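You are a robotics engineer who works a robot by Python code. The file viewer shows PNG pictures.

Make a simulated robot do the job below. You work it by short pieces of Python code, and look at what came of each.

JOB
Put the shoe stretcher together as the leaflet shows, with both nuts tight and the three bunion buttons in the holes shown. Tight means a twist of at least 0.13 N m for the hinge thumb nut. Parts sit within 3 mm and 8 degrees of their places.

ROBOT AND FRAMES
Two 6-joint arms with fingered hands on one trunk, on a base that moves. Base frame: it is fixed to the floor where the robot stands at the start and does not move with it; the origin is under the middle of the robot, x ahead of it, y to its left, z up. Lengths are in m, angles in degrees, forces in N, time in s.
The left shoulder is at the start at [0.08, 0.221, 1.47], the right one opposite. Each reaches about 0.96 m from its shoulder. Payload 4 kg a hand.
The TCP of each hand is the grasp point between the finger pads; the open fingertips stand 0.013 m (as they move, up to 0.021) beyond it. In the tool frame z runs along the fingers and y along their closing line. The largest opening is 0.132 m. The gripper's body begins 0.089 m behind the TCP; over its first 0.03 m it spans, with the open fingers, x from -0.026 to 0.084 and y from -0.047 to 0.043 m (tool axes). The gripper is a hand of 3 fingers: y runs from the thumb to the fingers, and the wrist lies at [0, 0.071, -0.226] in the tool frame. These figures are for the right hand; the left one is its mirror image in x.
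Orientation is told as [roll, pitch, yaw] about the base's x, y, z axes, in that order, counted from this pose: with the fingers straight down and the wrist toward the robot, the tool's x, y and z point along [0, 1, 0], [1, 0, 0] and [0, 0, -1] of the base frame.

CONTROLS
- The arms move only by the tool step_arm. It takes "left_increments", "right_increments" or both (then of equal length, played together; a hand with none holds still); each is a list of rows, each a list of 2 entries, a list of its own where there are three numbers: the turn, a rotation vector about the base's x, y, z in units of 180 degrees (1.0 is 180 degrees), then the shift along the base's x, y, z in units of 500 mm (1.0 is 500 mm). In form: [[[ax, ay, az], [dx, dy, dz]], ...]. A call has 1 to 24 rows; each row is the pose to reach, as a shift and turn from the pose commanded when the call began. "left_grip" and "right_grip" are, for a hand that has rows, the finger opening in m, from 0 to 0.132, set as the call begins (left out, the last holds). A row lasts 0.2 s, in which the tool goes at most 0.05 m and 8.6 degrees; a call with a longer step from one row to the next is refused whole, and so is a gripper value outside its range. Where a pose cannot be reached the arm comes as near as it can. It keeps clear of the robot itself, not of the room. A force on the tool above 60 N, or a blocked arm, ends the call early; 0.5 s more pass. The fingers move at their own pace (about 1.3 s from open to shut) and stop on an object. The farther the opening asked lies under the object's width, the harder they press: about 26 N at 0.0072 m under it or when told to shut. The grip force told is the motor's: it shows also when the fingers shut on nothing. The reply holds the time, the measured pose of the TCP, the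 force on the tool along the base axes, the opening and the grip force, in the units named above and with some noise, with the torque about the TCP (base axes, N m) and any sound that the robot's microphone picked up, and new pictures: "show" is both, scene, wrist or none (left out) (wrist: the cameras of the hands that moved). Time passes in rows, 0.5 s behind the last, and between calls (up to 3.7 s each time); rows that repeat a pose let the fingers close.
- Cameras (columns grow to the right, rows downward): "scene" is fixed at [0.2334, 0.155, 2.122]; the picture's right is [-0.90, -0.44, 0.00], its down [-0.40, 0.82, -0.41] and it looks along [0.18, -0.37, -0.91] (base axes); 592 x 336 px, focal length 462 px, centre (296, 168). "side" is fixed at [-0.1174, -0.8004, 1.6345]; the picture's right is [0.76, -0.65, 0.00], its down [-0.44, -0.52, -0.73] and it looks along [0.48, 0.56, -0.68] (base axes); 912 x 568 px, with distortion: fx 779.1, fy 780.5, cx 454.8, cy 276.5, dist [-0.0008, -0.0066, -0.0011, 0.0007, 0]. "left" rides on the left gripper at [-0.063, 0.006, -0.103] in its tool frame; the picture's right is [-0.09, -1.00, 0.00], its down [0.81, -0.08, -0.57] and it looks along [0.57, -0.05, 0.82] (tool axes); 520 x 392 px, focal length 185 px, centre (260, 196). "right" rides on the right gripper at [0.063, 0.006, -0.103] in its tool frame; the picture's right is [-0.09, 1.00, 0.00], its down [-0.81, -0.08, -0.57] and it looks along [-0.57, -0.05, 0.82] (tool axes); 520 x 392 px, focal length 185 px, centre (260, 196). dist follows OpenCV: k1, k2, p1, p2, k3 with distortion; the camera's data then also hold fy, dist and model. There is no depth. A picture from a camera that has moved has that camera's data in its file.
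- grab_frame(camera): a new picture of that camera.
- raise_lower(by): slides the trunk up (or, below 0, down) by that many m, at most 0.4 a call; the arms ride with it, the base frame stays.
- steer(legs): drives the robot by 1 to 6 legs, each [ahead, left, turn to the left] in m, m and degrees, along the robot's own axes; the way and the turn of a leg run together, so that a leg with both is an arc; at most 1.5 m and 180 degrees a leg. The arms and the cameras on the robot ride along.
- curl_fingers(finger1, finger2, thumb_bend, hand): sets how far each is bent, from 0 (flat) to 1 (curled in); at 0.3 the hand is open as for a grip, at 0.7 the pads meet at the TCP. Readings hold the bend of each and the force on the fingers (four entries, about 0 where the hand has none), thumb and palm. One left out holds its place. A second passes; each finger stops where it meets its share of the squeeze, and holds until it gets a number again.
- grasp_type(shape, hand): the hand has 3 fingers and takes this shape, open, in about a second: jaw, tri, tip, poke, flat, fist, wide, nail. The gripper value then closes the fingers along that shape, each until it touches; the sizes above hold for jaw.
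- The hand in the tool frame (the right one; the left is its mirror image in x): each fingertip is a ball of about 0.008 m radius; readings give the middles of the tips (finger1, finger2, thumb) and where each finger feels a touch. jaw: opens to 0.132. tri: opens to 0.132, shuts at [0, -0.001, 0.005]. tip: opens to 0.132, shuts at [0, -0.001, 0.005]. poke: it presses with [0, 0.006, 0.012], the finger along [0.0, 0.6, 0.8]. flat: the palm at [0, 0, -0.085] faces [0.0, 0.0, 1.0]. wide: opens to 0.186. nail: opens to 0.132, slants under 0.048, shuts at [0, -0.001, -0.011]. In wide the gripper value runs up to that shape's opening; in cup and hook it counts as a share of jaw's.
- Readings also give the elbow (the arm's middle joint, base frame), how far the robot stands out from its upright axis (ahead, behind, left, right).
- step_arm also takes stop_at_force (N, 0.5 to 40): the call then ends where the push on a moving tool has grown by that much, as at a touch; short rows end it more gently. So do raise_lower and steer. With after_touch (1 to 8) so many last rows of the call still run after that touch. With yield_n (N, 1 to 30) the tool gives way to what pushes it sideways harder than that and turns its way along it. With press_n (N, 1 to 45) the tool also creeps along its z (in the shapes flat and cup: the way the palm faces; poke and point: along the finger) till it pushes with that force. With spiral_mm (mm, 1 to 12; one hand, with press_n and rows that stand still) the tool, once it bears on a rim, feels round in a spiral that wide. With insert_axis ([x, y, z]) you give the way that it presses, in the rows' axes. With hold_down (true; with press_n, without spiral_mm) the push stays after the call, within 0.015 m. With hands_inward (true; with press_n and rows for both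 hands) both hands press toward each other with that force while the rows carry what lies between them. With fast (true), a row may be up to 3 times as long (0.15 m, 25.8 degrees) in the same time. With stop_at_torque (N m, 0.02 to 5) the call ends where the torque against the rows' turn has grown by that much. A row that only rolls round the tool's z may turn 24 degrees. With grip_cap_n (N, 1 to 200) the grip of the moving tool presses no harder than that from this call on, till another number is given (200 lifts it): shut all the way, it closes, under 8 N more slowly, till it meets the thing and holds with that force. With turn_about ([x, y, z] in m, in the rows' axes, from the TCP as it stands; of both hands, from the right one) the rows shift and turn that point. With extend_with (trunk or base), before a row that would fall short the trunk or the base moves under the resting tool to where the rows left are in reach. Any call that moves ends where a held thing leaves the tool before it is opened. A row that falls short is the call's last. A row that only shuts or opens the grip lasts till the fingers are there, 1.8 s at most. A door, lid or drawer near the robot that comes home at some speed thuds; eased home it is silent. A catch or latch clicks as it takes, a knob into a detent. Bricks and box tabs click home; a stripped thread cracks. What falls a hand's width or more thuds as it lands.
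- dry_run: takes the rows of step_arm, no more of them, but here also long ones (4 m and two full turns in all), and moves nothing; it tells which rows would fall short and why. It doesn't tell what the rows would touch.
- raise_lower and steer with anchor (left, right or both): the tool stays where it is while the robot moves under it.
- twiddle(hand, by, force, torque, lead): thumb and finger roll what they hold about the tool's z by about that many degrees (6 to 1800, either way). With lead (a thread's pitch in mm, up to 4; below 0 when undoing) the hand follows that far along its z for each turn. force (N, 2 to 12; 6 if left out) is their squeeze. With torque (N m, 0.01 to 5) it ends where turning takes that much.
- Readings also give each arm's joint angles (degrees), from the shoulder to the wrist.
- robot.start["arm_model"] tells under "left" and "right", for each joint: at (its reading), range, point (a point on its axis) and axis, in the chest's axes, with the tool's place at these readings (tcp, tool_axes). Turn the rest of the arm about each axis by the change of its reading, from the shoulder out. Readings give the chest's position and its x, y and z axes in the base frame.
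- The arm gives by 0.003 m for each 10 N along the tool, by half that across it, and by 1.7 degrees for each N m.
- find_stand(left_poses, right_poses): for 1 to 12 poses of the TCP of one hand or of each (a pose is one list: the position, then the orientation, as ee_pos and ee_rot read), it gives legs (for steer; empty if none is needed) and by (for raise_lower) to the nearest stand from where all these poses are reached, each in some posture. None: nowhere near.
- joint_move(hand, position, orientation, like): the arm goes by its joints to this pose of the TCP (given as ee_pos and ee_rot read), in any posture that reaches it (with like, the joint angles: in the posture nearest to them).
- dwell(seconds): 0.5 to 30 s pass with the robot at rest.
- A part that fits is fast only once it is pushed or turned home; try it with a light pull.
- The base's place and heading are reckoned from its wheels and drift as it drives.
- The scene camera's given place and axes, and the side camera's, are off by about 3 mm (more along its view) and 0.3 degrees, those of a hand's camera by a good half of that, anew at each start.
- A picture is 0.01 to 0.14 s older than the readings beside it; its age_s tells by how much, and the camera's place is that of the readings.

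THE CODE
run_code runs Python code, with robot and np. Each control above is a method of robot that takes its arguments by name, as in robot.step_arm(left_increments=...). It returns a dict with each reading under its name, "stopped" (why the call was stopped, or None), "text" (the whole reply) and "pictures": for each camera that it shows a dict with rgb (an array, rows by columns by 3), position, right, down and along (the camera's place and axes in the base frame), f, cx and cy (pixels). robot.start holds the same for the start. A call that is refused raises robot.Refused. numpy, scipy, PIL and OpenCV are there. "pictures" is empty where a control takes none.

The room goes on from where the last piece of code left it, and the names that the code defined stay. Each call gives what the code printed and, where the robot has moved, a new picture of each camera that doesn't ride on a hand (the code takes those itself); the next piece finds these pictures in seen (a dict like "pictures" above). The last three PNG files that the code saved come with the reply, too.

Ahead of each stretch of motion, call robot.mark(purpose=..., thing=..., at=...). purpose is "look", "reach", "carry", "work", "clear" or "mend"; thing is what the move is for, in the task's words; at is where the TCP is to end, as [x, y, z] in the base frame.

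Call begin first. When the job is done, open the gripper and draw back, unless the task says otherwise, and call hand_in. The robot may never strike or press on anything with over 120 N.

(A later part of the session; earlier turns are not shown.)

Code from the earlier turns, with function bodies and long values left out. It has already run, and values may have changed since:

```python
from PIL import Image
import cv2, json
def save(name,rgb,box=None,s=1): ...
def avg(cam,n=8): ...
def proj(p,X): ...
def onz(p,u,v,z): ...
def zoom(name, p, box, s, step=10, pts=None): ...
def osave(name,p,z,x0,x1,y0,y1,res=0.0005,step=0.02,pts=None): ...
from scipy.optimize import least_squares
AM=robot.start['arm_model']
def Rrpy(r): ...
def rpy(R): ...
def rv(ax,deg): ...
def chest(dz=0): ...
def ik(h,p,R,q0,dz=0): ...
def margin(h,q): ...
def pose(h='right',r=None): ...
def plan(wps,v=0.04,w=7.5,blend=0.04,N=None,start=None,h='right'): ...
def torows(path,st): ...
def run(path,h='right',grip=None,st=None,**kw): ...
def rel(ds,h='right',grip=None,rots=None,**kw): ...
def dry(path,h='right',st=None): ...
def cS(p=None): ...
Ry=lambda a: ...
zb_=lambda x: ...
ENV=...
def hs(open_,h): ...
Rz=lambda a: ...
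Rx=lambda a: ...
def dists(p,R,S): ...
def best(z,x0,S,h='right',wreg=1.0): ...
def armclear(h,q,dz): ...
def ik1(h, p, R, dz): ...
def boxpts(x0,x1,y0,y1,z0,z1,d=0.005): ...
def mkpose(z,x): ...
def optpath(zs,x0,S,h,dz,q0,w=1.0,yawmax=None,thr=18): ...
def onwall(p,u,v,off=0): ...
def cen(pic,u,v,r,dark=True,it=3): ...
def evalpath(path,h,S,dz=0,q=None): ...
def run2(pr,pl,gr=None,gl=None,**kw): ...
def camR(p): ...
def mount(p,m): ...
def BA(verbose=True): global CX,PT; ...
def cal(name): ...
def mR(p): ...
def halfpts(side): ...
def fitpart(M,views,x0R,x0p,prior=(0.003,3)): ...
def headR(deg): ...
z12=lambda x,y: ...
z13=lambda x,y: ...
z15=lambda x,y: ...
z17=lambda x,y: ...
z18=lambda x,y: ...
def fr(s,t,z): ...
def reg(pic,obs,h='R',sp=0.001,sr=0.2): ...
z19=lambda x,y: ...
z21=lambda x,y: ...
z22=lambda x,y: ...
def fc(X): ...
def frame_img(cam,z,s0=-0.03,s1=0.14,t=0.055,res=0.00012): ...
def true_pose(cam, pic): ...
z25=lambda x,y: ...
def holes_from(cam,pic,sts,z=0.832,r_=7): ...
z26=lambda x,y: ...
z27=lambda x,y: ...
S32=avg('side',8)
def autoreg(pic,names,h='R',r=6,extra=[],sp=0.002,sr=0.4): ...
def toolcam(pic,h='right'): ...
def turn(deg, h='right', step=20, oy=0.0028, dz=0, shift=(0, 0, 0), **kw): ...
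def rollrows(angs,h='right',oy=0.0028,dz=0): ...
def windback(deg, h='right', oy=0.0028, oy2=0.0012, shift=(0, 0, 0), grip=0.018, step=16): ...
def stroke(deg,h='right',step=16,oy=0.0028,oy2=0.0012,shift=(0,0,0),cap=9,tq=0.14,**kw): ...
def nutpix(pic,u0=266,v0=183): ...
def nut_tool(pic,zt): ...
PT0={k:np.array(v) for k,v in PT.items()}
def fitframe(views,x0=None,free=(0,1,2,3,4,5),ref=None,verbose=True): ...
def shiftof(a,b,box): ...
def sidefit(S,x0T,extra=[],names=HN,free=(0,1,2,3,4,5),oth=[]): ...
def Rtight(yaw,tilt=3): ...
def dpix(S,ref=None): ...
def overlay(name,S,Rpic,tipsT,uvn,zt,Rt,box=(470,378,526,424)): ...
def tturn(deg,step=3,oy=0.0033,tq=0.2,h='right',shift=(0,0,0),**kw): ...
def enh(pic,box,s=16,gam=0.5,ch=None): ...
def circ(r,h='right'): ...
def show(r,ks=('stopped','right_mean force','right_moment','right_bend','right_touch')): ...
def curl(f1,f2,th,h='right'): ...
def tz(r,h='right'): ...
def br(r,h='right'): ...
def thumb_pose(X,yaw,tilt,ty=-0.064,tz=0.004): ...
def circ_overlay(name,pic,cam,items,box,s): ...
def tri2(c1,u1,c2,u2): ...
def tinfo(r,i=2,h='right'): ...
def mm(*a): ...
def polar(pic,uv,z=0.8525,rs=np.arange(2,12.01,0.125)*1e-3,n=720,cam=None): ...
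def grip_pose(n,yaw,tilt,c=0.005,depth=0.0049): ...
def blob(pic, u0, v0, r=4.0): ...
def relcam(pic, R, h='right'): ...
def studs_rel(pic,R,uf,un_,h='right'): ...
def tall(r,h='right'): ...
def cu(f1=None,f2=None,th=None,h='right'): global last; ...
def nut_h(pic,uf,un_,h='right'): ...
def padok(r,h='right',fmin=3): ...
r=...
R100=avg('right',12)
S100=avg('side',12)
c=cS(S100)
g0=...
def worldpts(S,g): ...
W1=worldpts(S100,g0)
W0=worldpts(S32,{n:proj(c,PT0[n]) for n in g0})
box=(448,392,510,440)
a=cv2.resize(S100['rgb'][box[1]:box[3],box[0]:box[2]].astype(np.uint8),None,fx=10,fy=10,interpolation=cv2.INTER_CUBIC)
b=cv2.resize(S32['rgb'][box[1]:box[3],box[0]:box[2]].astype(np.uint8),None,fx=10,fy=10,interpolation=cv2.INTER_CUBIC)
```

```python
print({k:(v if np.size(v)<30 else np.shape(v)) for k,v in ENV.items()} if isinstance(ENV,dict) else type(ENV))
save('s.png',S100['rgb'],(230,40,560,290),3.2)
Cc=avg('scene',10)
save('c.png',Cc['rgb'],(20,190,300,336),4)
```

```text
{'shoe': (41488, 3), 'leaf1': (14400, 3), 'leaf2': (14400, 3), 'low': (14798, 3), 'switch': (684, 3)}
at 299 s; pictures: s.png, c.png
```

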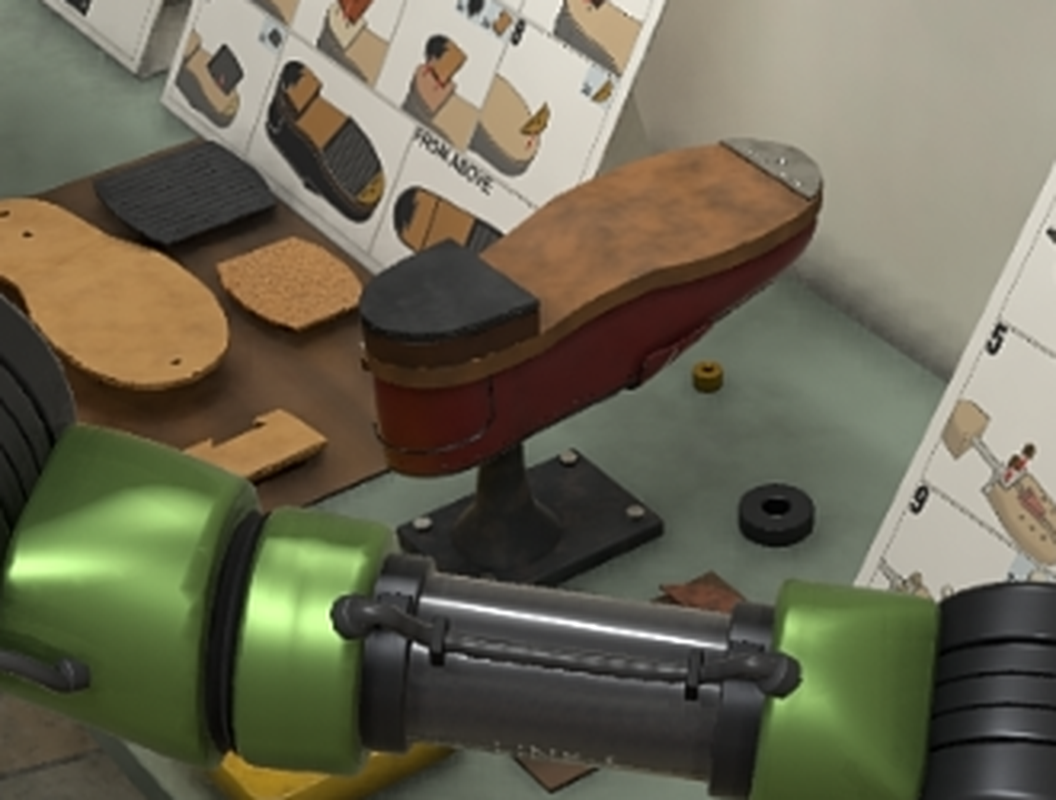

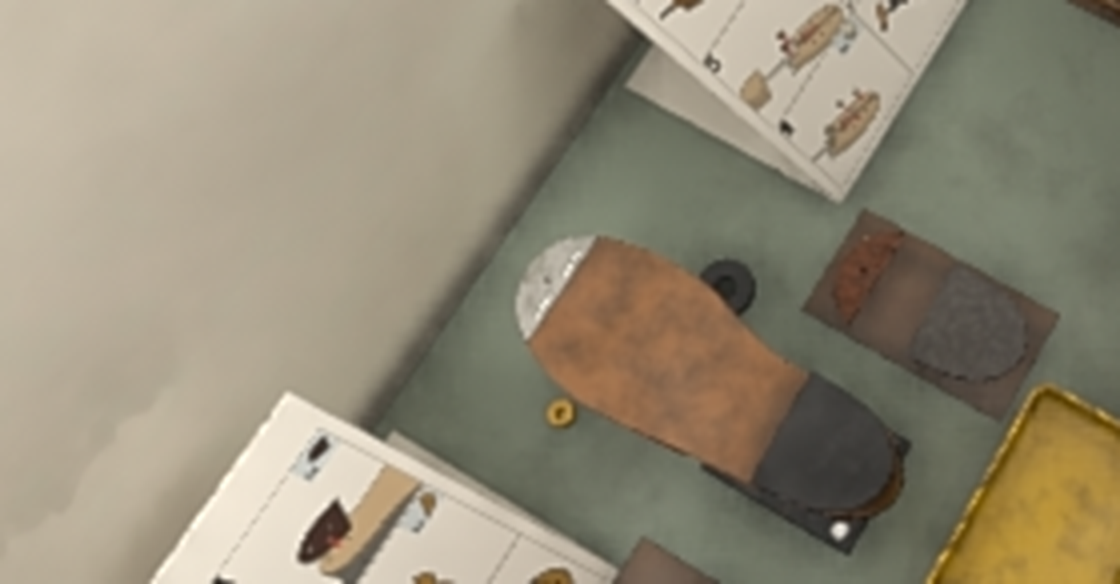

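```python
N2=np.array([0.6663,0.1238,0.812])
def grasp_at(n,R,c=0.0028):
    tb=np.array([[0.012,0.0125,0.0048],[-0.012,0.0125,0.0048],[0,-0.0125,0.004]])
    hz=(tb@R.T)[:,2];cen_=R@np.array([0,c,0.0045])
    p=np.array([n[0]-cen_[0],n[1]-cen_[1],0.802+0.009-hz.min()]);return p,np.ptp(hz)
for h in('left','right'):
    S_=hs(0.024,h)
    for tl in(0,4,8,12,16):
        best=[]
        for yaw in range(0,360,10):
            for az in (range(0,360,15) if tl else [0]):
                R=rv([-np.sin(np.radians(az)),np.cos(np.radians(az)),0],tl)@Rrpy([0,0,yaw])
                p,sp=grasp_at(N2,R);d=dists(p,R,S_)*1e3
                best.append((round(d.min(),1),yaw,az,round(sp*1e3,1),d.round(0).tolist()))
        best.sort(reverse=True);print(h,tl,best[:2])
```

```text
left 0 [(np.float64(-9.6), 140, 0, np.float64(0.8), [-10.0, 175.0, 24.0, 56.0, 238.0, 68.0]), (np.float64(-9.9), 120, 0, np.float64(0.8), [-10.0, 176.0, 14.0, 57.0, 240.0, 50.0])]
left 4 [(np.float64(-7.4), 180, 60, np.float64(1.4), [-7.0, 177.0, 2.0, 57.0, 222.0, 63.0]), (np.float64(-7.8), 10, 60, np.float64(2.6), [-8.0, 144.0, -5.0, 65.0, 185.0, -0.0])]
left 8 [(np.float64(2.4), 180, 45, np.float64(2.8), [2.0, 183.0, 10.0, 59.0, 218.0, 60.0]), (np.float64(1.2), 180, 60, np.float64(2.9), [1.0, 185.0, 8.0, 57.0, 226.0, 62.0])]
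left 12 [(np.float64(10.5), 180, 30, np.float64(5.0), [11.0, 185.0, 16.0, 64.0, 207.0, 57.0]), (np.float64(9.3), 180, 45, np.float64(4.7), [11.0, 190.0, 9.0, 61.0, 219.0, 58.0])]
left 16 [(np.float64(14.8), 270, 45, np.float64(6.4), [15.0, 147.0, 18.0, 86.0, 151.0, 26.0]), (np.float64(14.8), 260, 45, np.float64(6.8), [15.0, 148.0, 20.0, 84.0, 153.0, 38.0])]
right 0 [(np.float64(-9.3), 350, 0, np.float64(0.8), [-9.0, 159.0, 12.0, 57.0, 158.0, 6.0]), (np.float64(-9.5), 320, 0, np.float64(0.8), [-10.0, 126.0, 26.0, 54.0, 141.0, 19.0])]
right 4 [(np.float64(-7.8), 10, 60, np.float64(2.6), [-8.0, 178.0, -5.0, 65.0, 185.0, -0.0]), (np.float64(-8.1), 10, 45, np.float64(2.7), [-8.0, 177.0, -4.0, 65.0, 183.0, -4.0])]
right 8 [(np.float64(1.2), 290, 60, np.float64(2.7), [1.0, 133.0, 12.0, 70.0, 146.0, 32.0]), (np.float64(1.2), 290, 45, np.float64(3.0), [1.0, 128.0, 15.0, 71.0, 142.0, 25.0])]
right 12 [(np.float64(10.3), 290, 45, np.float64(4.5), [10.0, 140.0, 14.0, 72.0, 146.0, 14.0]), (np.float64(9.7), 280, 60, np.float64(4.8), [10.0, 144.0, 10.0, 77.0, 151.0, 28.0])]
right 16 [(np.float64(16.0), 270, 45, np.float64(6.4), [17.0, 147.0, 18.0, 86.0, 151.0, 16.0]), (np.float64(14.8), 260, 45, np.float64(6.8), [15.0, 148.0, 19.0, 84.0, 153.0, 17.0])]
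at 299 s; pictures: none, as the robot has not moved
```

```python
def best_at(n,h,tl,yaws,S_):
    b=(-99,)
    for yaw in yaws:
        for az in (range(0,360,30) if tl else [0]):
            R=rv([-np.sin(np.radians(az)),np.cos(np.radians(az)),0],tl)@Rrpy([0,0,yaw])
            p,sp=grasp_at(n,R);d=dists(p,R,S_)*1e3
            if d.min()>b[0]: b=(int(round(d.min())),yaw,az)
    return b
for h in('right','left'):
    S_=hs(0.024,h);print(h)
    for y in(0.124,0.135,0.145,0.155):
        print(y,[ (x,best_at([x,y],h,5,range(0,360,20),S_)) for x in(0.666,0.68,0.695,0.71)])
```

```text
right
0.124 [(0.666, (-7, 300, 60)), (0.68, (-1, 280, 30)), (0.695, (7, 180, 30)), (0.71, (15, 180, 60))]
0.135 [(0.666, (3, 300, 60)), (0.68, (8, 300, 60)), (0.695, (11, 280, 90)), (0.71, (17, 180, 0))]
0.145 [(0.666, (5, 300, 0)), (0.68, (11, 280, 30)), (0.695, (13, 200, 30)), (0.71, (18, 180, 330))]
0.155 [(0.666, (2, 320, 330)), (0.68, (10, 280, 0)), (0.695, (11, 200, 0)), (0.71, (17, 200, 330))]
left
0.124 [(0.666, (-5, 180, 60)), (0.68, (2, 180, 60)), (0.695, (9, 160, 30)), (0.71, (15, 180, 60))]
0.135 [(0.666, (3, 180, 60)), (0.68, (11, 180, 60)), (0.695, (13, 180, 30)), (0.71, (19, 260, 30))]
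0.145 [(0.666, (5, 180, 30)), (0.68, (12, 180, 0)), (0.695, (14, 260, 60)), (0.71, (19, 260, 0))]
0.155 [(0.666, (4, 180, 0)), (0.68, (11, 260, 30)), (0.695, (14, 280, 60)), (0.71, (18, 260, 330))]
at 299 s; pictures: none, as the robot has not moved
```

```python
stl=pose('left');print(stl[0],rpy(stl[1]))
def drylast(P,R,h):
    st=pose(h)
    d=robot.dry_run(**{h+'_increments':torows([(np.array(P),R)],st)});return d['text'].replace('\n',' | ')[:330]
for dz in(-0.25,-0.35):
    for yaw in(180,135,90,45,0):
        q=ik1('left',np.array([0.285,-0.37,0.86]),Rrpy([0,0,yaw]),dz)
        print(dz,yaw,[x.round(0) for x in q],[round(margin('left',x)) for x in q])
print(drylast([0.285,-0.37,0.86+0.3],Rrpy([0,0,90]),'left'))
print(drylast([0.40,-0.15,0.815+0.27],Rrpy([0,0,120]),'left'))
print(AM['left']['range'])
```

```text
[0.5269 0.3475 1.214 ] [ 21.8  -2.2 -85.3]
-0.25 180 [array([ -77.,   38.,    0.,   62.,  -39.,  -89., -106.])] [26]
-0.25 135 [array([ -74.,   30.,    0.,   75.,  -19.,  -70., -150.])] [22]
-0.25 90 [array([-68.,  30.,   0.,  76.,  15., -69., 158.])] [14]
-0.25 45 [array([-65.,  37.,   0.,  64.,  37., -86., 112.])] [29]
-0.25 0 [array([ -65.,   49.,    0.,   41.,   37., -106.,   70.])] [9]
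-0.35 180 [array([ -77.,   42.,    0.,   72.,  -39., -100., -115.])] [15]
-0.35 135 [array([ -74.,   35.,    0.,   85.,  -18.,  -84., -155.])] [17]
-0.35 90 [array([-68.,  34.,   0.,  85.,  14., -82., 161.])] [11]
-0.35 45 [array([-65.,  40.,   0.,  75.,  38., -97., 121.])] [18]
-0.35 0 [array([ -65.,   50.,    0.,   56.,   42., -119.,   81.])] [-4]
left hand would fall short: row 1 (row 1: joint 5 at its end (1 is at the shoulder); short by 0.711 m and 164.0 degrees; the last pose is in reach with the trunk moved by -0.05 m; with extend_with the robot looks for a place from which the rows are in reach) | left fingertips at the last pose, as now bent (base frame): [[0.298, 
left hand would fall short: row 1 (row 1: joint 6 at its end (1 is at the shoulder); short by 0.091 m and 28.0 degrees; another posture of the arm reaches the last pose; with extend_with the robot looks for a place from which the rows are in reach) | left fingertips at the last pose, as now bent (base frame): [[0.398, -0.12, 1.0
[[-107.0, 107.0], [-66.0, 124.0], [0.0, 0.0], [2.0, 147.0], [-164.0, 164.0], [-115.0, 115.0], [-172.0, 172.0]]
at 299 s; pictures: scene, side
```

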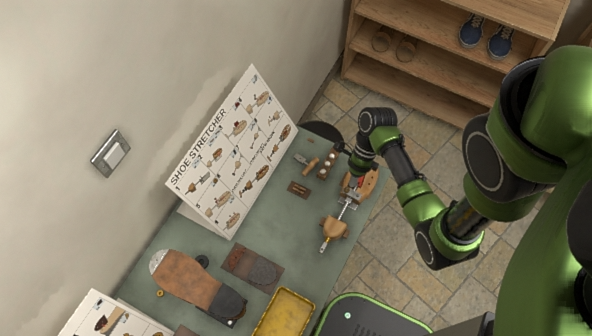

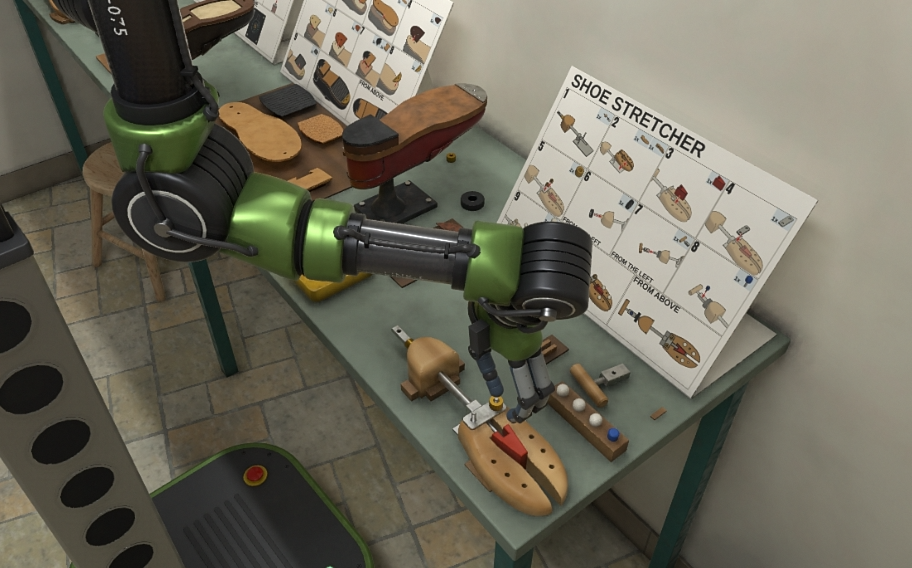

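```python
Sl=hs(0.022,'left')
res=[]
for tl in(8,10,12,14,16,18,20,24):
    b2=[];b3=[]
    for yaw in range(190,360,10):
        for az in range(-30,135,7):
            R=rv([-np.sin(np.radians(az)),np.cos(np.radians(az)),0],tl)@Rrpy([0,0,yaw])
            p,sp=grasp_at(N2,R)
            if sp<0.0042:
                d=dists(p,R,Sl)*1e3;b3.append((round(d.min(),1),yaw,az,round(sp*1e3,1),d.round(0).tolist()))
            for sx in(1,-1):
                f=R@np.array([0.012*sx,0.0135,0.0048]);t=R@np.array([0,-0.0145,0.0045]);o=R@np.array([-0.012*sx,0.0135,0.0048])
                if abs(f[2]-t[2])<0.001 and o[2]>f[2]:
                    m=(f+t)/2;p=np.array([N2[0],N2[1],0.8115])-m;d=dists(p,R,Sl)*1e3
                    b2.append((round(d.min(),1),yaw,az,sx,d.round(0).tolist()))
    b2.sort(reverse=True);b3.sort(reverse=True);print(tl,'two',b2[:2],'\n   three',b3[:1])
```

```text
8 two [(np.float64(-5.7), 190, 61, -1, [-6.0, 181.0, -5.0, 63.0, 215.0, 65.0]), (np.float64(-6.8), 190, 68, -1, [-6.0, 181.0, -7.0, 62.0, 218.0, 66.0])] 
   three [(np.float64(-0.9), 190, 40, np.float64(3.1), [-1.0, 184.0, -1.0, 63.0, 207.0, 61.0])]
10 two [(np.float64(-4.3), 190, 68, -1, [-0.0, 185.0, -4.0, 62.0, 221.0, 65.0]), (np.float64(-6.0), 190, 75, -1, [-0.0, 186.0, -6.0, 60.0, 225.0, 66.0])] 
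   three [(np.float64(3.0), 190, 33, np.float64(4.0), [3.0, 186.0, 3.0, 65.0, 201.0, 60.0])]
12 two [(np.float64(-1.3), 270, 33, 1, [-1.0, 124.0, 21.0, 81.0, 142.0, 36.0]), (np.float64(-1.9), 190, 68, -1, [5.0, 189.0, -2.0, 61.0, 224.0, 65.0])] 
   three [(np.float64(4.6), 270, 33, np.float64(4.2), [5.0, 127.0, 22.0, 86.0, 143.0, 31.0])]
14 two [(np.float64(3.2), 270, 33, 1, [3.0, 129.0, 21.0, 81.0, 143.0, 30.0]), (np.float64(0.8), 270, 26, 1, [1.0, 122.0, 24.0, 81.0, 140.0, 26.0])] 
   three []
16 two [(np.float64(4.2), 260, 19, 1, [4.0, 121.0, 30.0, 78.0, 139.0, 28.0]), (np.float64(3.6), 270, 26, 1, [4.0, 126.0, 25.0, 81.0, 141.0, 19.0])] 
   three []
18 two [(np.float64(8.3), 260, 19, 1, [8.0, 124.0, 32.0, 78.0, 140.0, 20.0]), (np.float64(6.8), 270, 26, 1, [7.0, 131.0, 27.0, 81.0, 142.0, 12.0])] 
   three []
20 two [(np.float64(12.4), 260, 19, 1, [12.0, 127.0, 35.0, 79.0, 140.0, 13.0]), (np.float64(10.2), 260, 12, 1, [10.0, 118.0, 38.0, 79.0, 137.0, 10.0])] 
   three []
24 two [(np.float64(9.4), 240, -2, 1, [9.0, 108.0, 21.0, 75.0, 134.0, 14.0]), (np.float64(5.4), 240, -9, 1, [5.0, 96.0, 28.0, 75.0, 132.0, 16.0])] 
   three []
at 299 s; pictures: none, as the robot has not moved
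```

```python
zoom('a.png',S100,(455,435,560,525),9,step=5)
osave('b.png',cS(S100),0.806,0.22,0.38,-0.52,-0.36,res=0.0002,step=0.01)
```

```text
at 299 s; pictures: a.png, b.png
```

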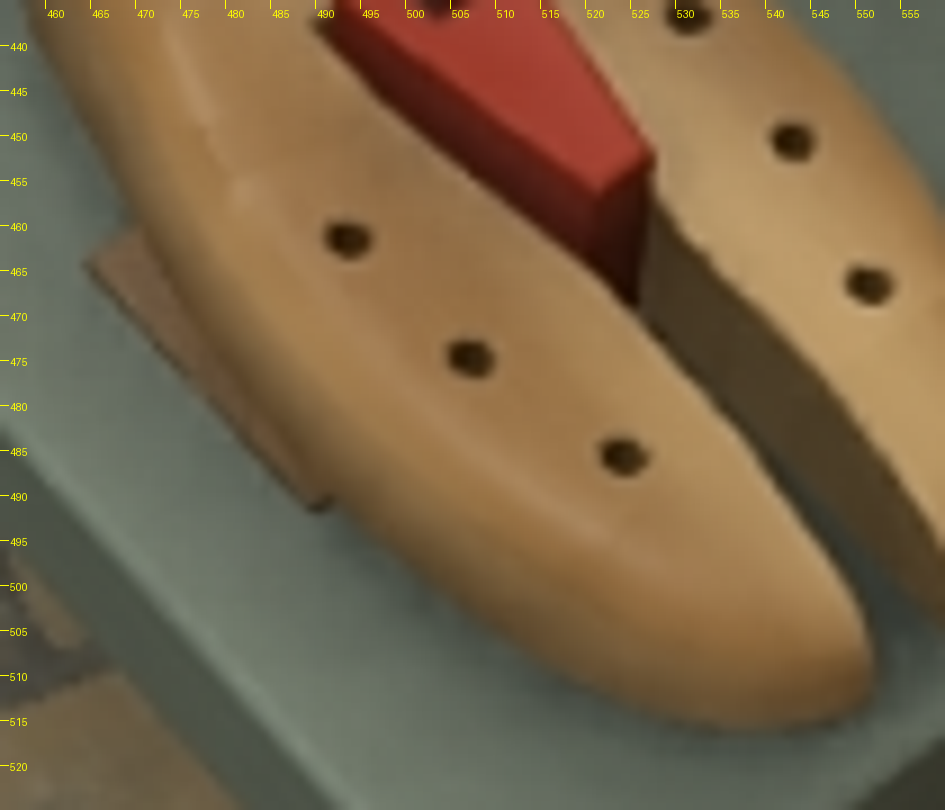

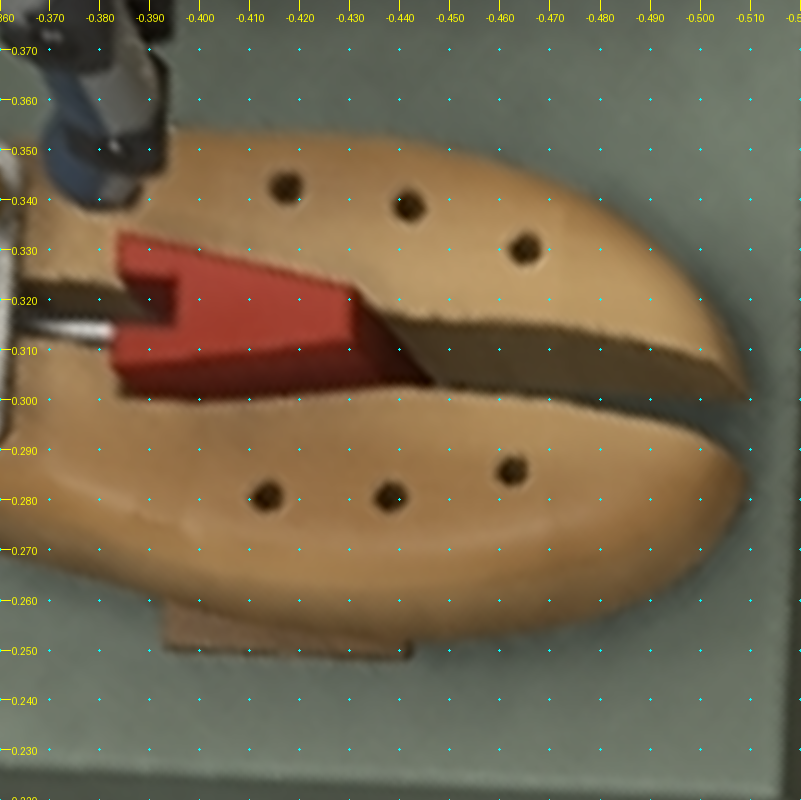

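```python
robot.mark(purpose='mend',thing='near toe half',at=[0.235,-0.441,0.823])
p,R=pose();Rt=Rtight(-92,4)
pth=plan([(np.array([0.235,-0.436,0.895]),Rt),(np.array([0.219,-0.441,0.85]),Rt),(np.array([0.221,-0.441,0.823]),Rt)],blend=0.025,v=0.035)
print(len(pth),dry(pth))
for q_,R_ in pth: print((q_*1000).round(0),end=';')
r=run(pth);br(r)
p,R=pose();dx=0.2335-p[0];print(dx)
r=rel([[dx*k,0,0] for k in(0.35,0.6,0.8,1)],stop_at_force=2.5);br(r)
S101=avg('side',10)
zoom('a.png',S101,(445,400,580,525),7,step=10)
```

```text
6 every row is in reach
[ 289. -413.  903.];[ 259. -426.  899.];[ 233. -436.  885.];[ 222. -440.  855.];[ 220. -441.  834.];[ 221. -441.  823.];t 300.4 stopped None
  ee_pos [0.2224, -0.4399, 0.8227];  ee_rot [0.0, -3.8, -92.2];  force [-0.6, 0.3, -0.1];  moment [0.03, -0.02, -0.01];  gripper_width 0.0253;  grasp_force 0.1;  finger forces [0.0, 0.0, 0.0, 0.0, 0.1, 0.0];  fingertips [[0.0118, 0.0216, 0.0047], [-0.0125, 0.0203, 0.0059], [-0.0014, -0.0217, 0.0049]];  joint angles [63.2, -5.8, 0.0, 75.5, 17.1, -101.6, 27.7]; chest [0.0024, -0.0011, 1.5852]
  | right joints allow a turn about the tool's z of: [130.0, -200.0]
t 300.4 F [-0.6, 0.3, -0.1] mean None M [0.03, -0.02, -0.01] ff [0.0, 0.0, 0.1] tips [[11.8, 21.6, 4.7], [-12.5, 20.3, 5.9], [-1.4, -21.7, 4.9]] touch None b [0.62, 0.62, 0.62]
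0.011100000000000027
t 301.6 stopped None
  ee_pos [0.2329, -0.4398, 0.8227];  ee_rot [-0.1, -3.8, -92.2];  force [-0.7, -0.3, -0.6];  moment [0.0, -0.02, -0.01];  gripper_width 0.0253;  grasp_force 0.1;  finger forces [0.1, 0.0, 0.1, 0.0, 0.1, 0.1];  fingertips [[0.0118, 0.0216, 0.0047], [-0.0125, 0.0203, 0.0059], [-0.0014, -0.0217, 0.0049]];  joint angles [61.5, -4.9, 0.0, 74.6, 18.0, -101.1, 29.3]; chest [0.0024, -0.001, 1.5852]
  | right joints allow a turn about the tool's z of: [130.0, -200.0]
t 301.6 F [-0.7, -0.3, -0.6] mean None M [0.0, -0.02, -0.01] ff [0.1, 0.0, 0.1] tips [[11.8, 21.6, 4.7], [-12.5, 20.3, 5.9], [-1.4, -21.7, 4.9]] touch None b [0.62, 0.62, 0.62]
at 302 s; pictures: scene, side, a.png
```

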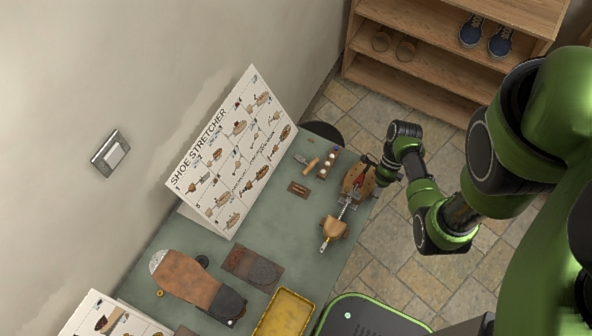

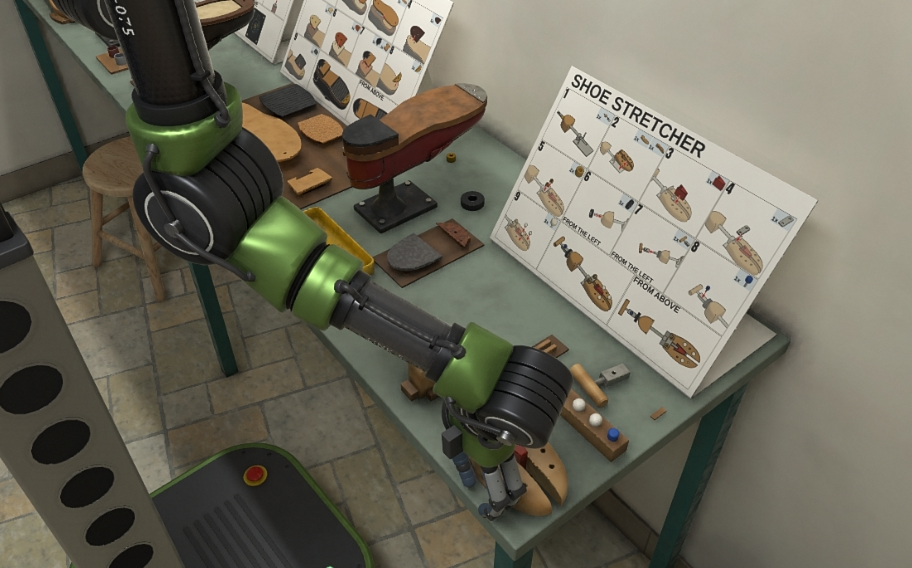

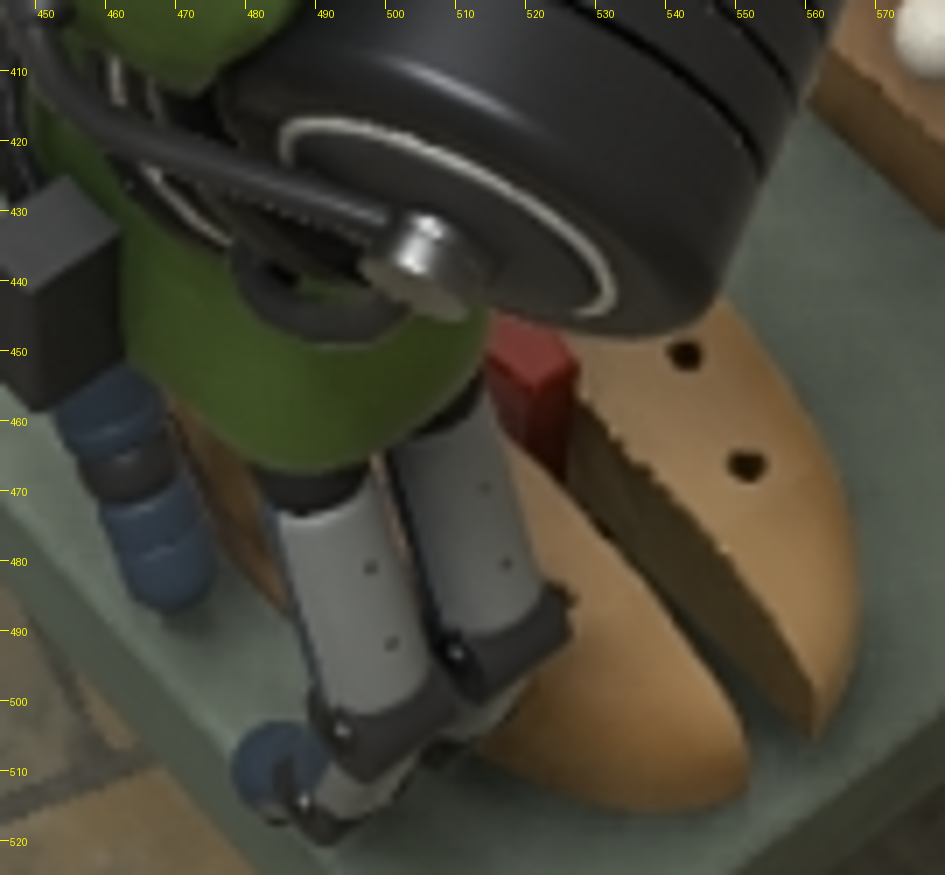

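```python
def gshift(a,b,box):
    A=a['rgb'][box[1]:box[3],box[0]:box[2]].astype(np.float32);B=b['rgb'][box[1]:box[3],box[0]:box[2]].astype(np.float32)
    f=lambda X:(X[...,0]-X[...,1])/(X.sum(-1)+30)
    w=np.eye(2,3,dtype=np.float32);cv2.findTransformECC(f(A),f(B),w,cv2.MOTION_TRANSLATION,(3,200,1e-6),None,3);return w[:,2].round(2)
tb=(528,500,556,522)
print('so far',gshift(S100,S101,tb),'goal',gshift(S100,S32,tb))
r=rel([mm(1.8,0,0),mm(3.6,0,0),mm(5,0,0)],stop_at_force=2.5);br(r)
S102=avg('side',10);print(gshift(S100,S102,tb),np.array(cen(S102,551.6,466.5,4))-cen(S100,551.6,466.5,4))
zoom('a.png',S102,(445,400,580,525),7,step=10)
```

```text
so far [ 0.04 -0.04] goal [ 3.86 -4.15]
t 302.6 stopped None
  ee_pos [0.2384, -0.4403, 0.8227];  ee_rot [-0.1, -3.9, -92.5];  force [-1.2, -0.5, -0.1];  moment [-0.01, 0.01, -0.03];  gripper_width 0.0255;  grasp_force 0.0;  finger forces [1.6, 0.1, 0.1, 0.0, 0.0, 0.0];  fingertips [[0.0119, 0.022, 0.0045], [-0.0125, 0.0203, 0.0059], [-0.0014, -0.0217, 0.0049]];  joint angles [60.7, -4.6, 0.0, 74.2, 18.4, -100.9, 30.1]; chest [0.0022, -0.0012, 1.5852]
  | right_touch: [[0.0178, 0.02, 0.0055], -, -]
  | right joints allow a turn about the tool's z of: [120.0, -210.0]
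t 302.6 F [-1.2, -0.5, -0.1] mean None M [-0.01, 0.01, -0.03] ff [1.6, 0.1, 0.0] tips [[11.9, 22.0, 4.5], [-12.5, 20.3, 5.9], [-1.4, -21.7, 4.9]] touch [[0.0178, 0.02, 0.0055], None, None] b [0.62, 0.62, 0.62]
[ 1.88 -1.2 ] [ 1.1832 -1.3316]
at 303 s; pictures: scene, side, a.png
```

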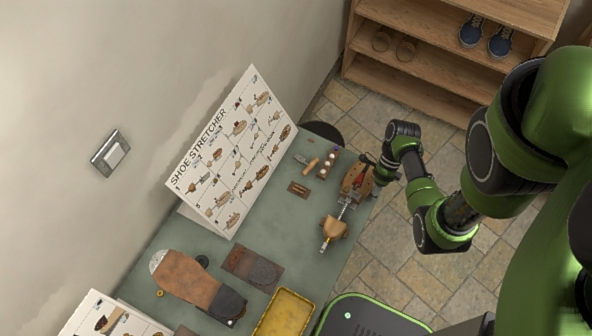

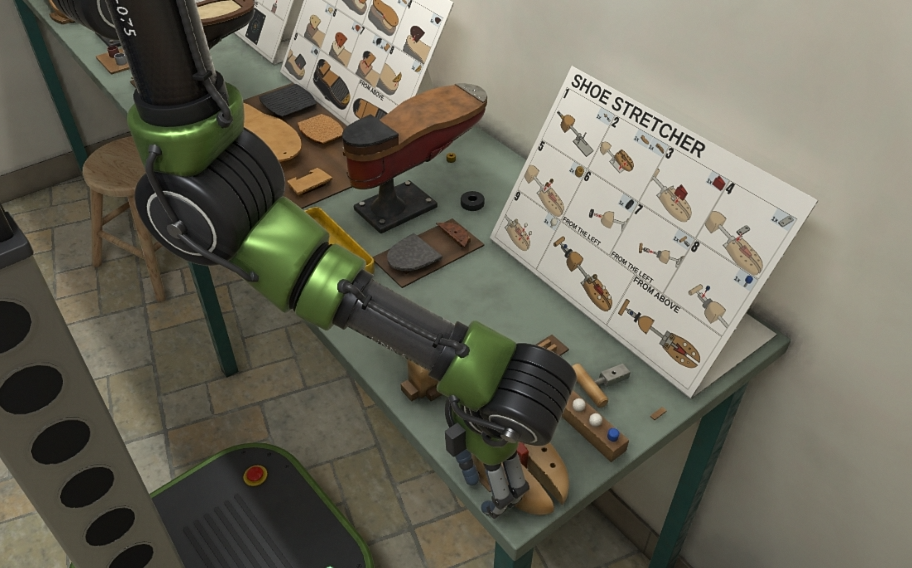

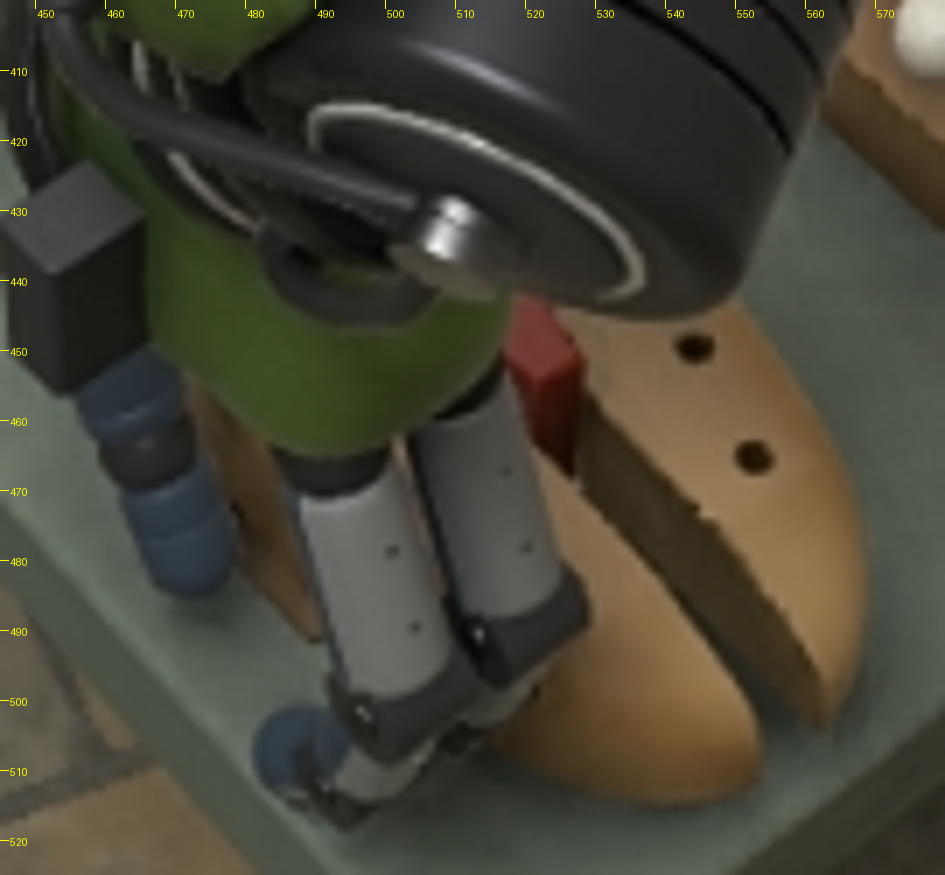

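```python
r=rel([mm(1.5,0,0),mm(3,0,0),mm(4.5,0,0)],stop_at_force=5);br(r)
S103=avg('side',10);print(gshift(S100,S103,tb),np.array(cen(S103,552.8,465.2,4))-cen(S100,551.6,466.5,4))
zoom('a.png',S103,(445,400,580,525),7,step=10)
```

```text
t 303.7 stopped None
  ee_pos [0.2421, -0.4409, 0.8217];  ee_rot [0.0, -3.8, -92.5];  force [-2.3, -0.8, 0.6];  moment [-0.02, -0.02, -0.09];  gripper_width 0.0242;  grasp_force 0.1;  finger forces [2.2, 0.1, 0.0, 0.0, 0.0, 0.1];  fingertips [[0.0115, 0.0211, 0.0065], [-0.0125, 0.0203, 0.0059], [-0.0014, -0.0217, 0.0049]];  joint angles [60.0, -4.2, 0.0, 73.8, 18.8, -100.6, 30.8]; chest [0.0021, -0.0014, 1.5847]
  | right_touch: [[0.0181, 0.0203, 0.0057], -, -]
  | right joints allow a turn about the tool's z of: [120.0, -210.0]
t 303.7 F [-2.3, -0.8, 0.6] mean None M [-0.02, -0.02, -0.09] ff [2.2, 0.1, 0.0] tips [[11.5, 21.1, 6.5], [-12.5, 20.3, 5.9], [-1.4, -21.7, 4.9]] touch [[0.0181, 0.0203, 0.0057], None, None] b [0.62, 0.62, 0.62]
[ 4.64 -4.31] [ 1.2929 -1.2755]
at 304 s; pictures: scene, side, a.png
```

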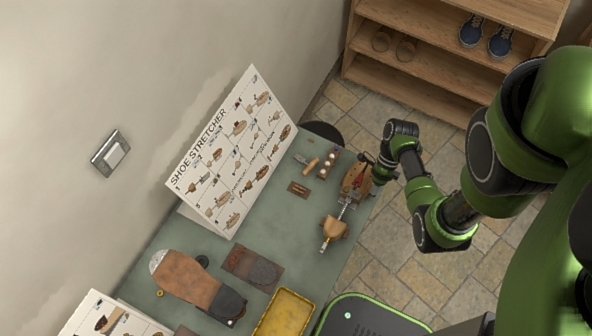

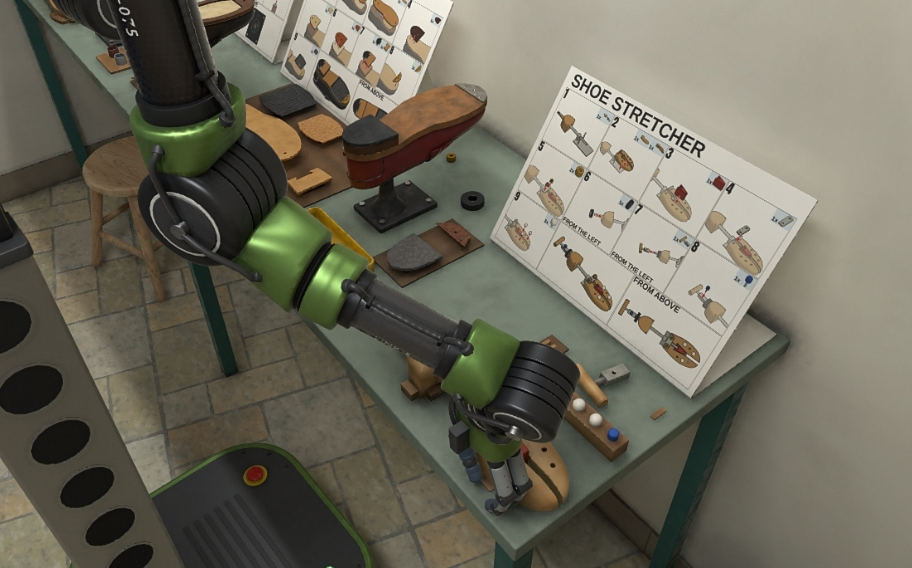

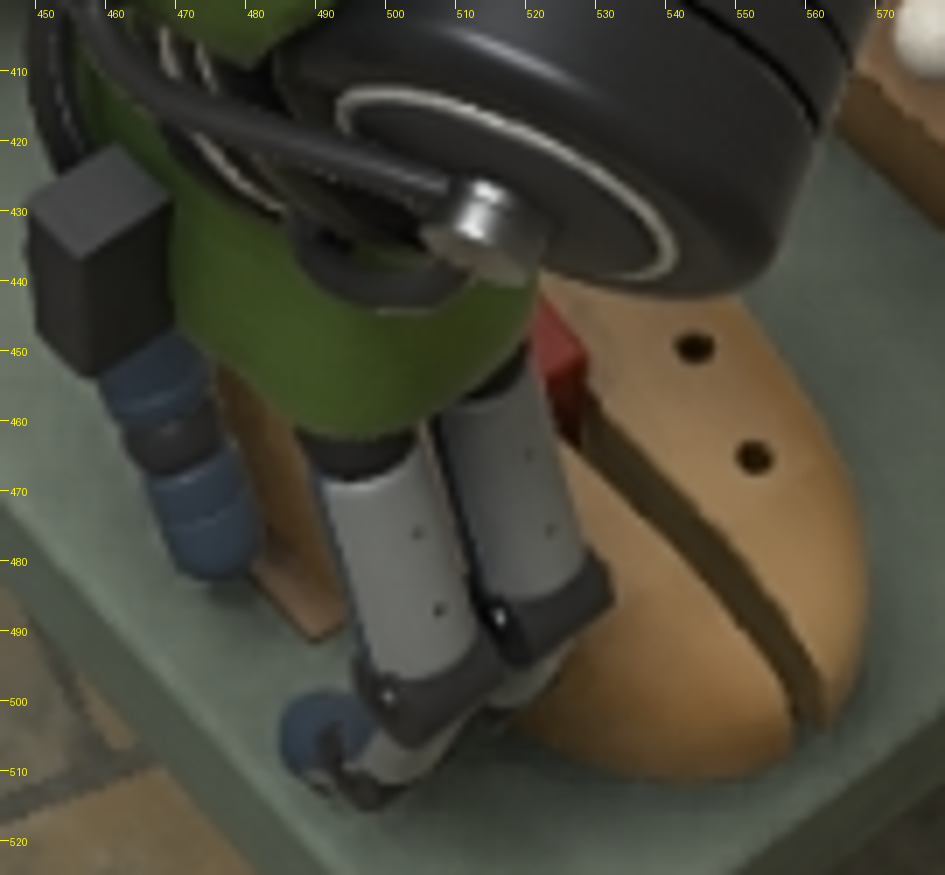

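```python
DZ=-0.29
Sl=hs(0.022,'left')
Rg=Ry(10.5)@Rx(-10.5)@Rrpy([0,0,268])
pg,sp=grasp_at(N2,Rg);print(pg,sp,(dists(pg,Rg,Sl)*1e3).round(0))
q0=ik1('left',pg,Rg,DZ);print(q0)
zs=[pg[2],0.835,0.86,0.89,0.92,0.95,0.98,1.01,1.04]
Win=optpath(zs,np.array([pg[0],pg[1],-10.5,10.5,268]),Sl,'left',DZ,q0[0],w=1.0,thr=20)
```

```text
[0.6671 0.1274 0.8172] 0.005972889534806755 [ 14. 144.  18.  86. 150.  31.]
[array([ -10.828 ,   46.3206,    0.    ,   47.2893,  -28.4371, -106.3712,  -88.9036])]
0.817 [  0.667   0.127 -10.5    10.5   268.   ] [ 14. 144.  18.  86. 150.  31.] [ -11.   46.    0.   47.  -28. -106.  -89.] 9 27 
0.835 [  0.682   0.149  -1.489  12.45  259.171] [ 22. 131.  22.  93. 130.  20.] [ -12.   50.    0.   43.  -37. -102.  -98.] 13 39 
0.86 [  0.691   0.164   8.475  13.22  250.39 ] [ 21. 110.  19.  95. 108.  21.] [ -14.   50.    0.   44.  -46.  -99. -108.] 16 46 
0.89 [  0.695   0.174  16.628  14.814 241.452] [ 20.  97.  21. 107.  88.  20.] [ -15.   50.    0.   46.  -51.  -97. -121.] 18 46 
0.92 [  0.692   0.177  22.686  18.198 237.923] [ 20.  86.  22. 122.  67.  19.] [ -16.   52.    0.   46.  -55.  -98. -129.] 17 53 
0.95 [  0.675   0.183  24.022  22.971 245.449] [ 17.  91.   6. 134.  50.  17.] [ -16.   54.    0.   47.  -59. -105. -130.] 10 50 
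0.98 [  0.63    0.187  17.362  18.056 270.65 ] [ 25. 129.  26. 141.  60.  45.] [ -15.   48.    0.   64.  -67. -123. -118.] -8 40 
1.01 [  0.619   0.18   10.467  15.18  283.498] [ 41. 170.  47. 161.  70.  48.] [ -14.   49.    0.   68.  -67. -134. -112.] -19 47 
1.04 [  0.618   0.169   4.346  13.177 291.623] [ 58. 208.  63. 181.  79.  44.] [ -12.   53.    0.   69.  -64. -142. -107.] -27 60
at 304 s; pictures: none, as the robot has not moved
```

```python
def j6approx(p,R,h,dz):
    c,_=chest(dz);sg=1 if h=='left' else -1
    W=p+R@np.array([0,0.0695,-0.226]);Sh=c+[0.075,sg*0.221,0];d=W-Sh;L=np.linalg.norm(d);u=d/L
    L1,L2=0.377,0.344;Lc=min(L,L1+L2-1e-4)
    a=(L1*L1-L2*L2+Lc*Lc)/(2*Lc);hgt=np.sqrt(max(L1*L1-a*a,0));n=np.array([0,0,-1.])-u*(-u[2]);n/=np.linalg.norm(n)
    E=Sh+a*u+hgt*n;f=(W-E)/np.linalg.norm(W-E)
    return np.degrees(np.arccos(f@R[:,2])),L
q=q0[0]
for w_ in Win:
    q,e=ik('left',*w_,q,DZ);print(round(q[5]),np.round(j6approx(*w_,'left',DZ),3),end=' | ')
def mk6(x): return np.array(x[:3]),Ry(x[4])@Rx(x[3])@Rrpy([0,0,x[5]])
SC6=np.array([0.004,0.004,0.004,2,2,3])
def opt6(X0,S,h,dz,thr=20,j6max=108,off=0,w=1.0,fixend=False,zend=None,nfev=40):
    n=len(X0)
    def f(v):
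        X=np.vstack([X0[0],v.reshape(-1,6)*SC6]+([X0[-1]] if fixend else []));res=[]
        for i in range(1,n):
            for u in(0.5,1):
                p,R=mk6(X[i-1]+u*(X[i]-X[i-1]));d=dists(p,R,S)*1e3
                res+=list(np.maximum(0,thr-d)*0.6)
            a,L=j6approx(p,R,h,dz);res+=[max(0,a+off-j6max),max(0,L-0.705)*1e3,max(0,0.818-p[2])*1e3]
        if zend: res.append((X[-1,2]-zend)*1e3)
        D=np.diff(X/SC6,axis=0);return np.r_[res,w*0.3*D.ravel(),w*0.5*np.diff(D,axis=0).ravel()]
    v0=(X0[1:-1] if fixend else X0[1:])/SC6
    s=least_squares(f,v0.ravel(),jac='2-point',max_nfev=nfev)
    return np.vstack([X0[0],s.x.reshape(-1,6)*SC6]+([X0[-1]] if fixend else [])),s.cost
def rep6(X,S,h,dz,q):
    for x in X:
        w_=mk6(x);q,e=ik(h,*w_,q,dz);print(x.round(3),(dists(*w_,S)*1e3).round(0),q.round(0),round(margin(h,q)),round(armclear(h,q,dz)),'' if e<1e-3 else 'ERR')
```

```text
-106 [95.707  0.687] | -102 [98.135  0.696] | -99 [102.621   0.694] | -97 [108.744   0.689] | -98 [114.489   0.69 ] | -105 [120.85    0.689] | -123 [126.437   0.649] | -134 [128.634   0.636] | -142 [129.802   0.632] |
at 304 s; pictures: none, as the robot has not moved
```

```python
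am=AM['left'];ax7=np.array(am['tool_axes'])@np.array(am['axis'][6]);ax7b=np.array(am['tool_axes']).T@np.array(am['axis'][6]);print(ax7,ax7b)
A7=ax7 if abs(ax7[0])<0.02 else ax7b;A7=A7*np.sign(A7[2])
def j6approx(p,R,h,dz):
    c,_=chest(dz);sg=1 if h=='left' else -1
    W=p+R@np.array([0,0.0695,-0.226]);Sh=c+[0.075,sg*0.221,0];d=W-Sh;L=np.linalg.norm(d);u=d/L
    L1,L2=0.377,0.344;Lc=min(L,L1+L2-1e-4)
    a=(L1*L1-L2*L2+Lc*Lc)/(2*Lc);hgt=np.sqrt(max(L1*L1-a*a,0));n=np.array([0,0,-1.])-u*(-u[2]);n/=np.linalg.norm(n)
    E=Sh+a*u+hgt*n;f=(W-E)/np.linalg.norm(W-E)
    return np.degrees(np.arccos(f@(R@A7))),L
q=q0[0]
for w_ in Win:
    q,e=ik('left',*w_,q,DZ);print(round(q[5]),np.round(j6approx(*w_,'left',DZ),3),end=' | ')
```

```text
[ 0.      0.6428 -0.7661] [ 0.0042  0.6386 -0.7696]
-106 [100.813   0.687] | -102 [96.993  0.696] | -99 [94.869  0.694] | -97 [93.268  0.689] | -98 [94.534  0.69 ] | -105 [102.072   0.689] | -123 [120.724   0.649] | -134 [131.339   0.636] | -142 [138.872   0.632] |
at 304 s; pictures: none, as the robot has not moved
```

```python
import time
x0=np.array([pg[0],pg[1],pg[2],-10.5,10.5,268])
ends=[[0.62,0.17,1.0,15,-10,270],[0.70,0.13,1.02,0,-15,270],[0.60,0.20,0.99,25,0,240],[0.72,0.10,1.02,-10,-20,300],[0.58,0.19,0.97,10,-20,210],[0.56,0.17,0.93,0,-30,270]]
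sols=[]
for e_ in ends:
    t0=time.time()
    mid=np.array([0.693,0.17,0.89,14,13,248]) if e_[0]<0.65 else np.array([0.71,0.13,0.89,0,0,e_[5]])
    X0=np.vstack([np.linspace(x0,mid,4),np.linspace(mid,np.array(e_,float),6)[1:]])
    X,cst=opt6(X0,Sl,'left',DZ,thr=19,j6max=107,off=4,zend=1.0,nfev=30)
    dm=min(dists(*mk6(a+(b-a)*u),Sl).min() for a,b in zip(X[1:],X[2:]) for u in(0,.33,.66,1))*1e3
    sols.append((cst,X));print(round(cst,1),round(dm,1),X[-1].round(3),round(time.time()-t0))
sols.sort(key=lambda s:s[0]);rep6(sols[0][1],Sl,'left',DZ,q0[0])
```

```text
18.9 18.6 [  0.723   0.158   1.     18.744   2.708 231.272] 52
17.7 18.8 [  0.737   0.122   1.      3.683  -7.425 258.523] 35
202.6 -10.8 [  0.605   0.2     1.     24.462  -0.061 240.577] 35
17.7 18.7 [  0.737   0.122   1.      2.827  -7.571 258.609] 69
314.9 -8.7 [  0.586   0.183   1.     20.154 -22.079 212.656] 76
40.9 16.4 [  0.645   0.14    1.     39.669  26.636 176.523] 59
[  0.667   0.127   0.817 -10.5    10.5   268.   ] [ 14. 144.  18.  86. 150.  31.] [ -11.   46.    0.   47.  -28. -106.  -89.] 9 27 
[  0.688   0.133   0.831 -10.123   8.361 268.074] [ 22. 149.  20. 106. 139.  19.] [ -10.   49.    0.   44.  -29. -104.  -88.] 11 33 
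[  0.703   0.135   0.849  -8.244   4.782 267.638] [ 21. 143.  19. 122. 122.  19.] [ -11.   49.    0.   47.  -31. -104.  -88.] 11 41 
[  0.715   0.133   0.869  -5.581   1.66  267.439] [ 21. 134.  19. 138. 101.  19.] [ -12.   50.    0.   49.  -35. -104.  -88.] 11 50 
[  0.724   0.13    0.892  -2.629  -0.923 266.945] [ 19. 124.  19. 153.  79.  19.] [ -13.   51.    0.   51.  -38. -105.  -89.] 10 51 
[  0.729   0.127   0.917  -0.271  -3.373 265.51 ] [ 19. 121.  19. 168.  61.  19.] [ -14.   50.    0.   55.  -42. -106.  -91.] 9 49 
[  0.732   0.124   0.944   1.149  -5.126 263.468] [ 21. 127.  21. 184.  49.  19.] [ -15.   51.    0.   59.  -44. -107.  -94.] 8 49 
[  0.734   0.123   0.972   2.09   -6.441 261.106] [ 31. 139.  23. 202.  44.  19.] [ -16.   51.    0.   62.  -46. -107.  -98.] 8 44 
[  0.737   0.122   1.      2.827  -7.571 258.609] [ 44. 155.  19. 222.  45.  19.] [ -16.   52.    0.   65.  -47. -107. -101.] 8 45
at 304 s; pictures: none, as the robot has not moved
```

```python
XIN=sols[0][1]
xe=np.array([0.725,0.122,1.012,2,-9,258]);pe,Re=mk6(xe)
q,e=ik('left',pe,Re,[-16,52,0,65,-47,-107,-101],DZ);print(q.round(0),e)
print([(dists(pe+[0,0,z],Re,Sl)*1e3).round(0).tolist() for z in(0,0.05,0.1,0.2,0.29)])
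PL=pe-[0,0,DZ]
pl=plan([(PL,Re)],h='left');qs=evalpath(pl,'left',hs(0.04,'left'))
# right hand: parking pose
Sr=hs(0.025,'right')
for P_,yaw,tl,az in[([0.45,-0.38,1.24],30,30,160),([0.45,-0.36,1.24],60,30,160),([0.45,-0.36,1.24],90,25,160),([0.47,-0.33,1.24],110,20,165),([0.47,-0.33,1.24],110,30,165)]:
    R=rv([-np.sin(np.radians(az)),np.cos(np.radians(az)),0],tl)@Rrpy([0,0,yaw]);P_=np.array(P_)
    q=ik1('right',P_,R,0);print(P_,yaw,tl,[x.round(0) for x in q],[round(margin('right',x)) for x in q],(dists(P_+[0,0,DZ],R,Sr)*1e3).round(0))
```

```text
[ -16.   50.    0.   71.  -48. -109. -104.] 3.9270544303260536e-16
[[42.0, 159.0, 12.0, 223.0, 61.0, 34.0], [81.0, 163.0, 30.0, 259.0, 61.0, 34.0], [127.0, 181.0, 56.0, 292.0, 69.0, 34.0], [224.0, 236.0, 143.0, 370.0, 95.0, 34.0], [313.0, 297.0, 230.0, 448.0, 110.0, 34.0]]
n 10 margin [9, 7, 5, 4, 3, 3, 4, 4, 5, 6]
 clear [229, 216, 192, 168, 144, 117, 89, 61, 43, 34] arm 207
[ 0.45 -0.38  1.24] 30 30 [array([  14.,    7.,    0.,  133.,  -43., -133.,  -68.])] [-18] [340. 137. 545. 278. 363. 286.]
[ 0.45 -0.36  1.24] 60 30 [array([   7.,    1.,    0.,  137.,  -50., -116.,  -88.])] [-1] [307. 138. 515. 261. 366. 291.]
[ 0.45 -0.36  1.24] 90 25 [array([   7.,   -2.,    0.,  139.,  -46., -101., -113.])] [8] [305. 142. 520. 258. 380. 298.]
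[ 0.47 -0.33  1.24] 110 20 [array([   4.,    0.,    0.,  138.,  -39.,  -96., -128.])] [9] [294. 130. 499. 239. 365. 284.]
[ 0.47 -0.33  1.24] 110 30 [array([   3.,   -7.,    0.,  141.,  -42.,  -85., -119.])] [6] [283. 130. 498. 235. 382. 284.]
at 304 s; pictures: none, as the robot has not moved
```

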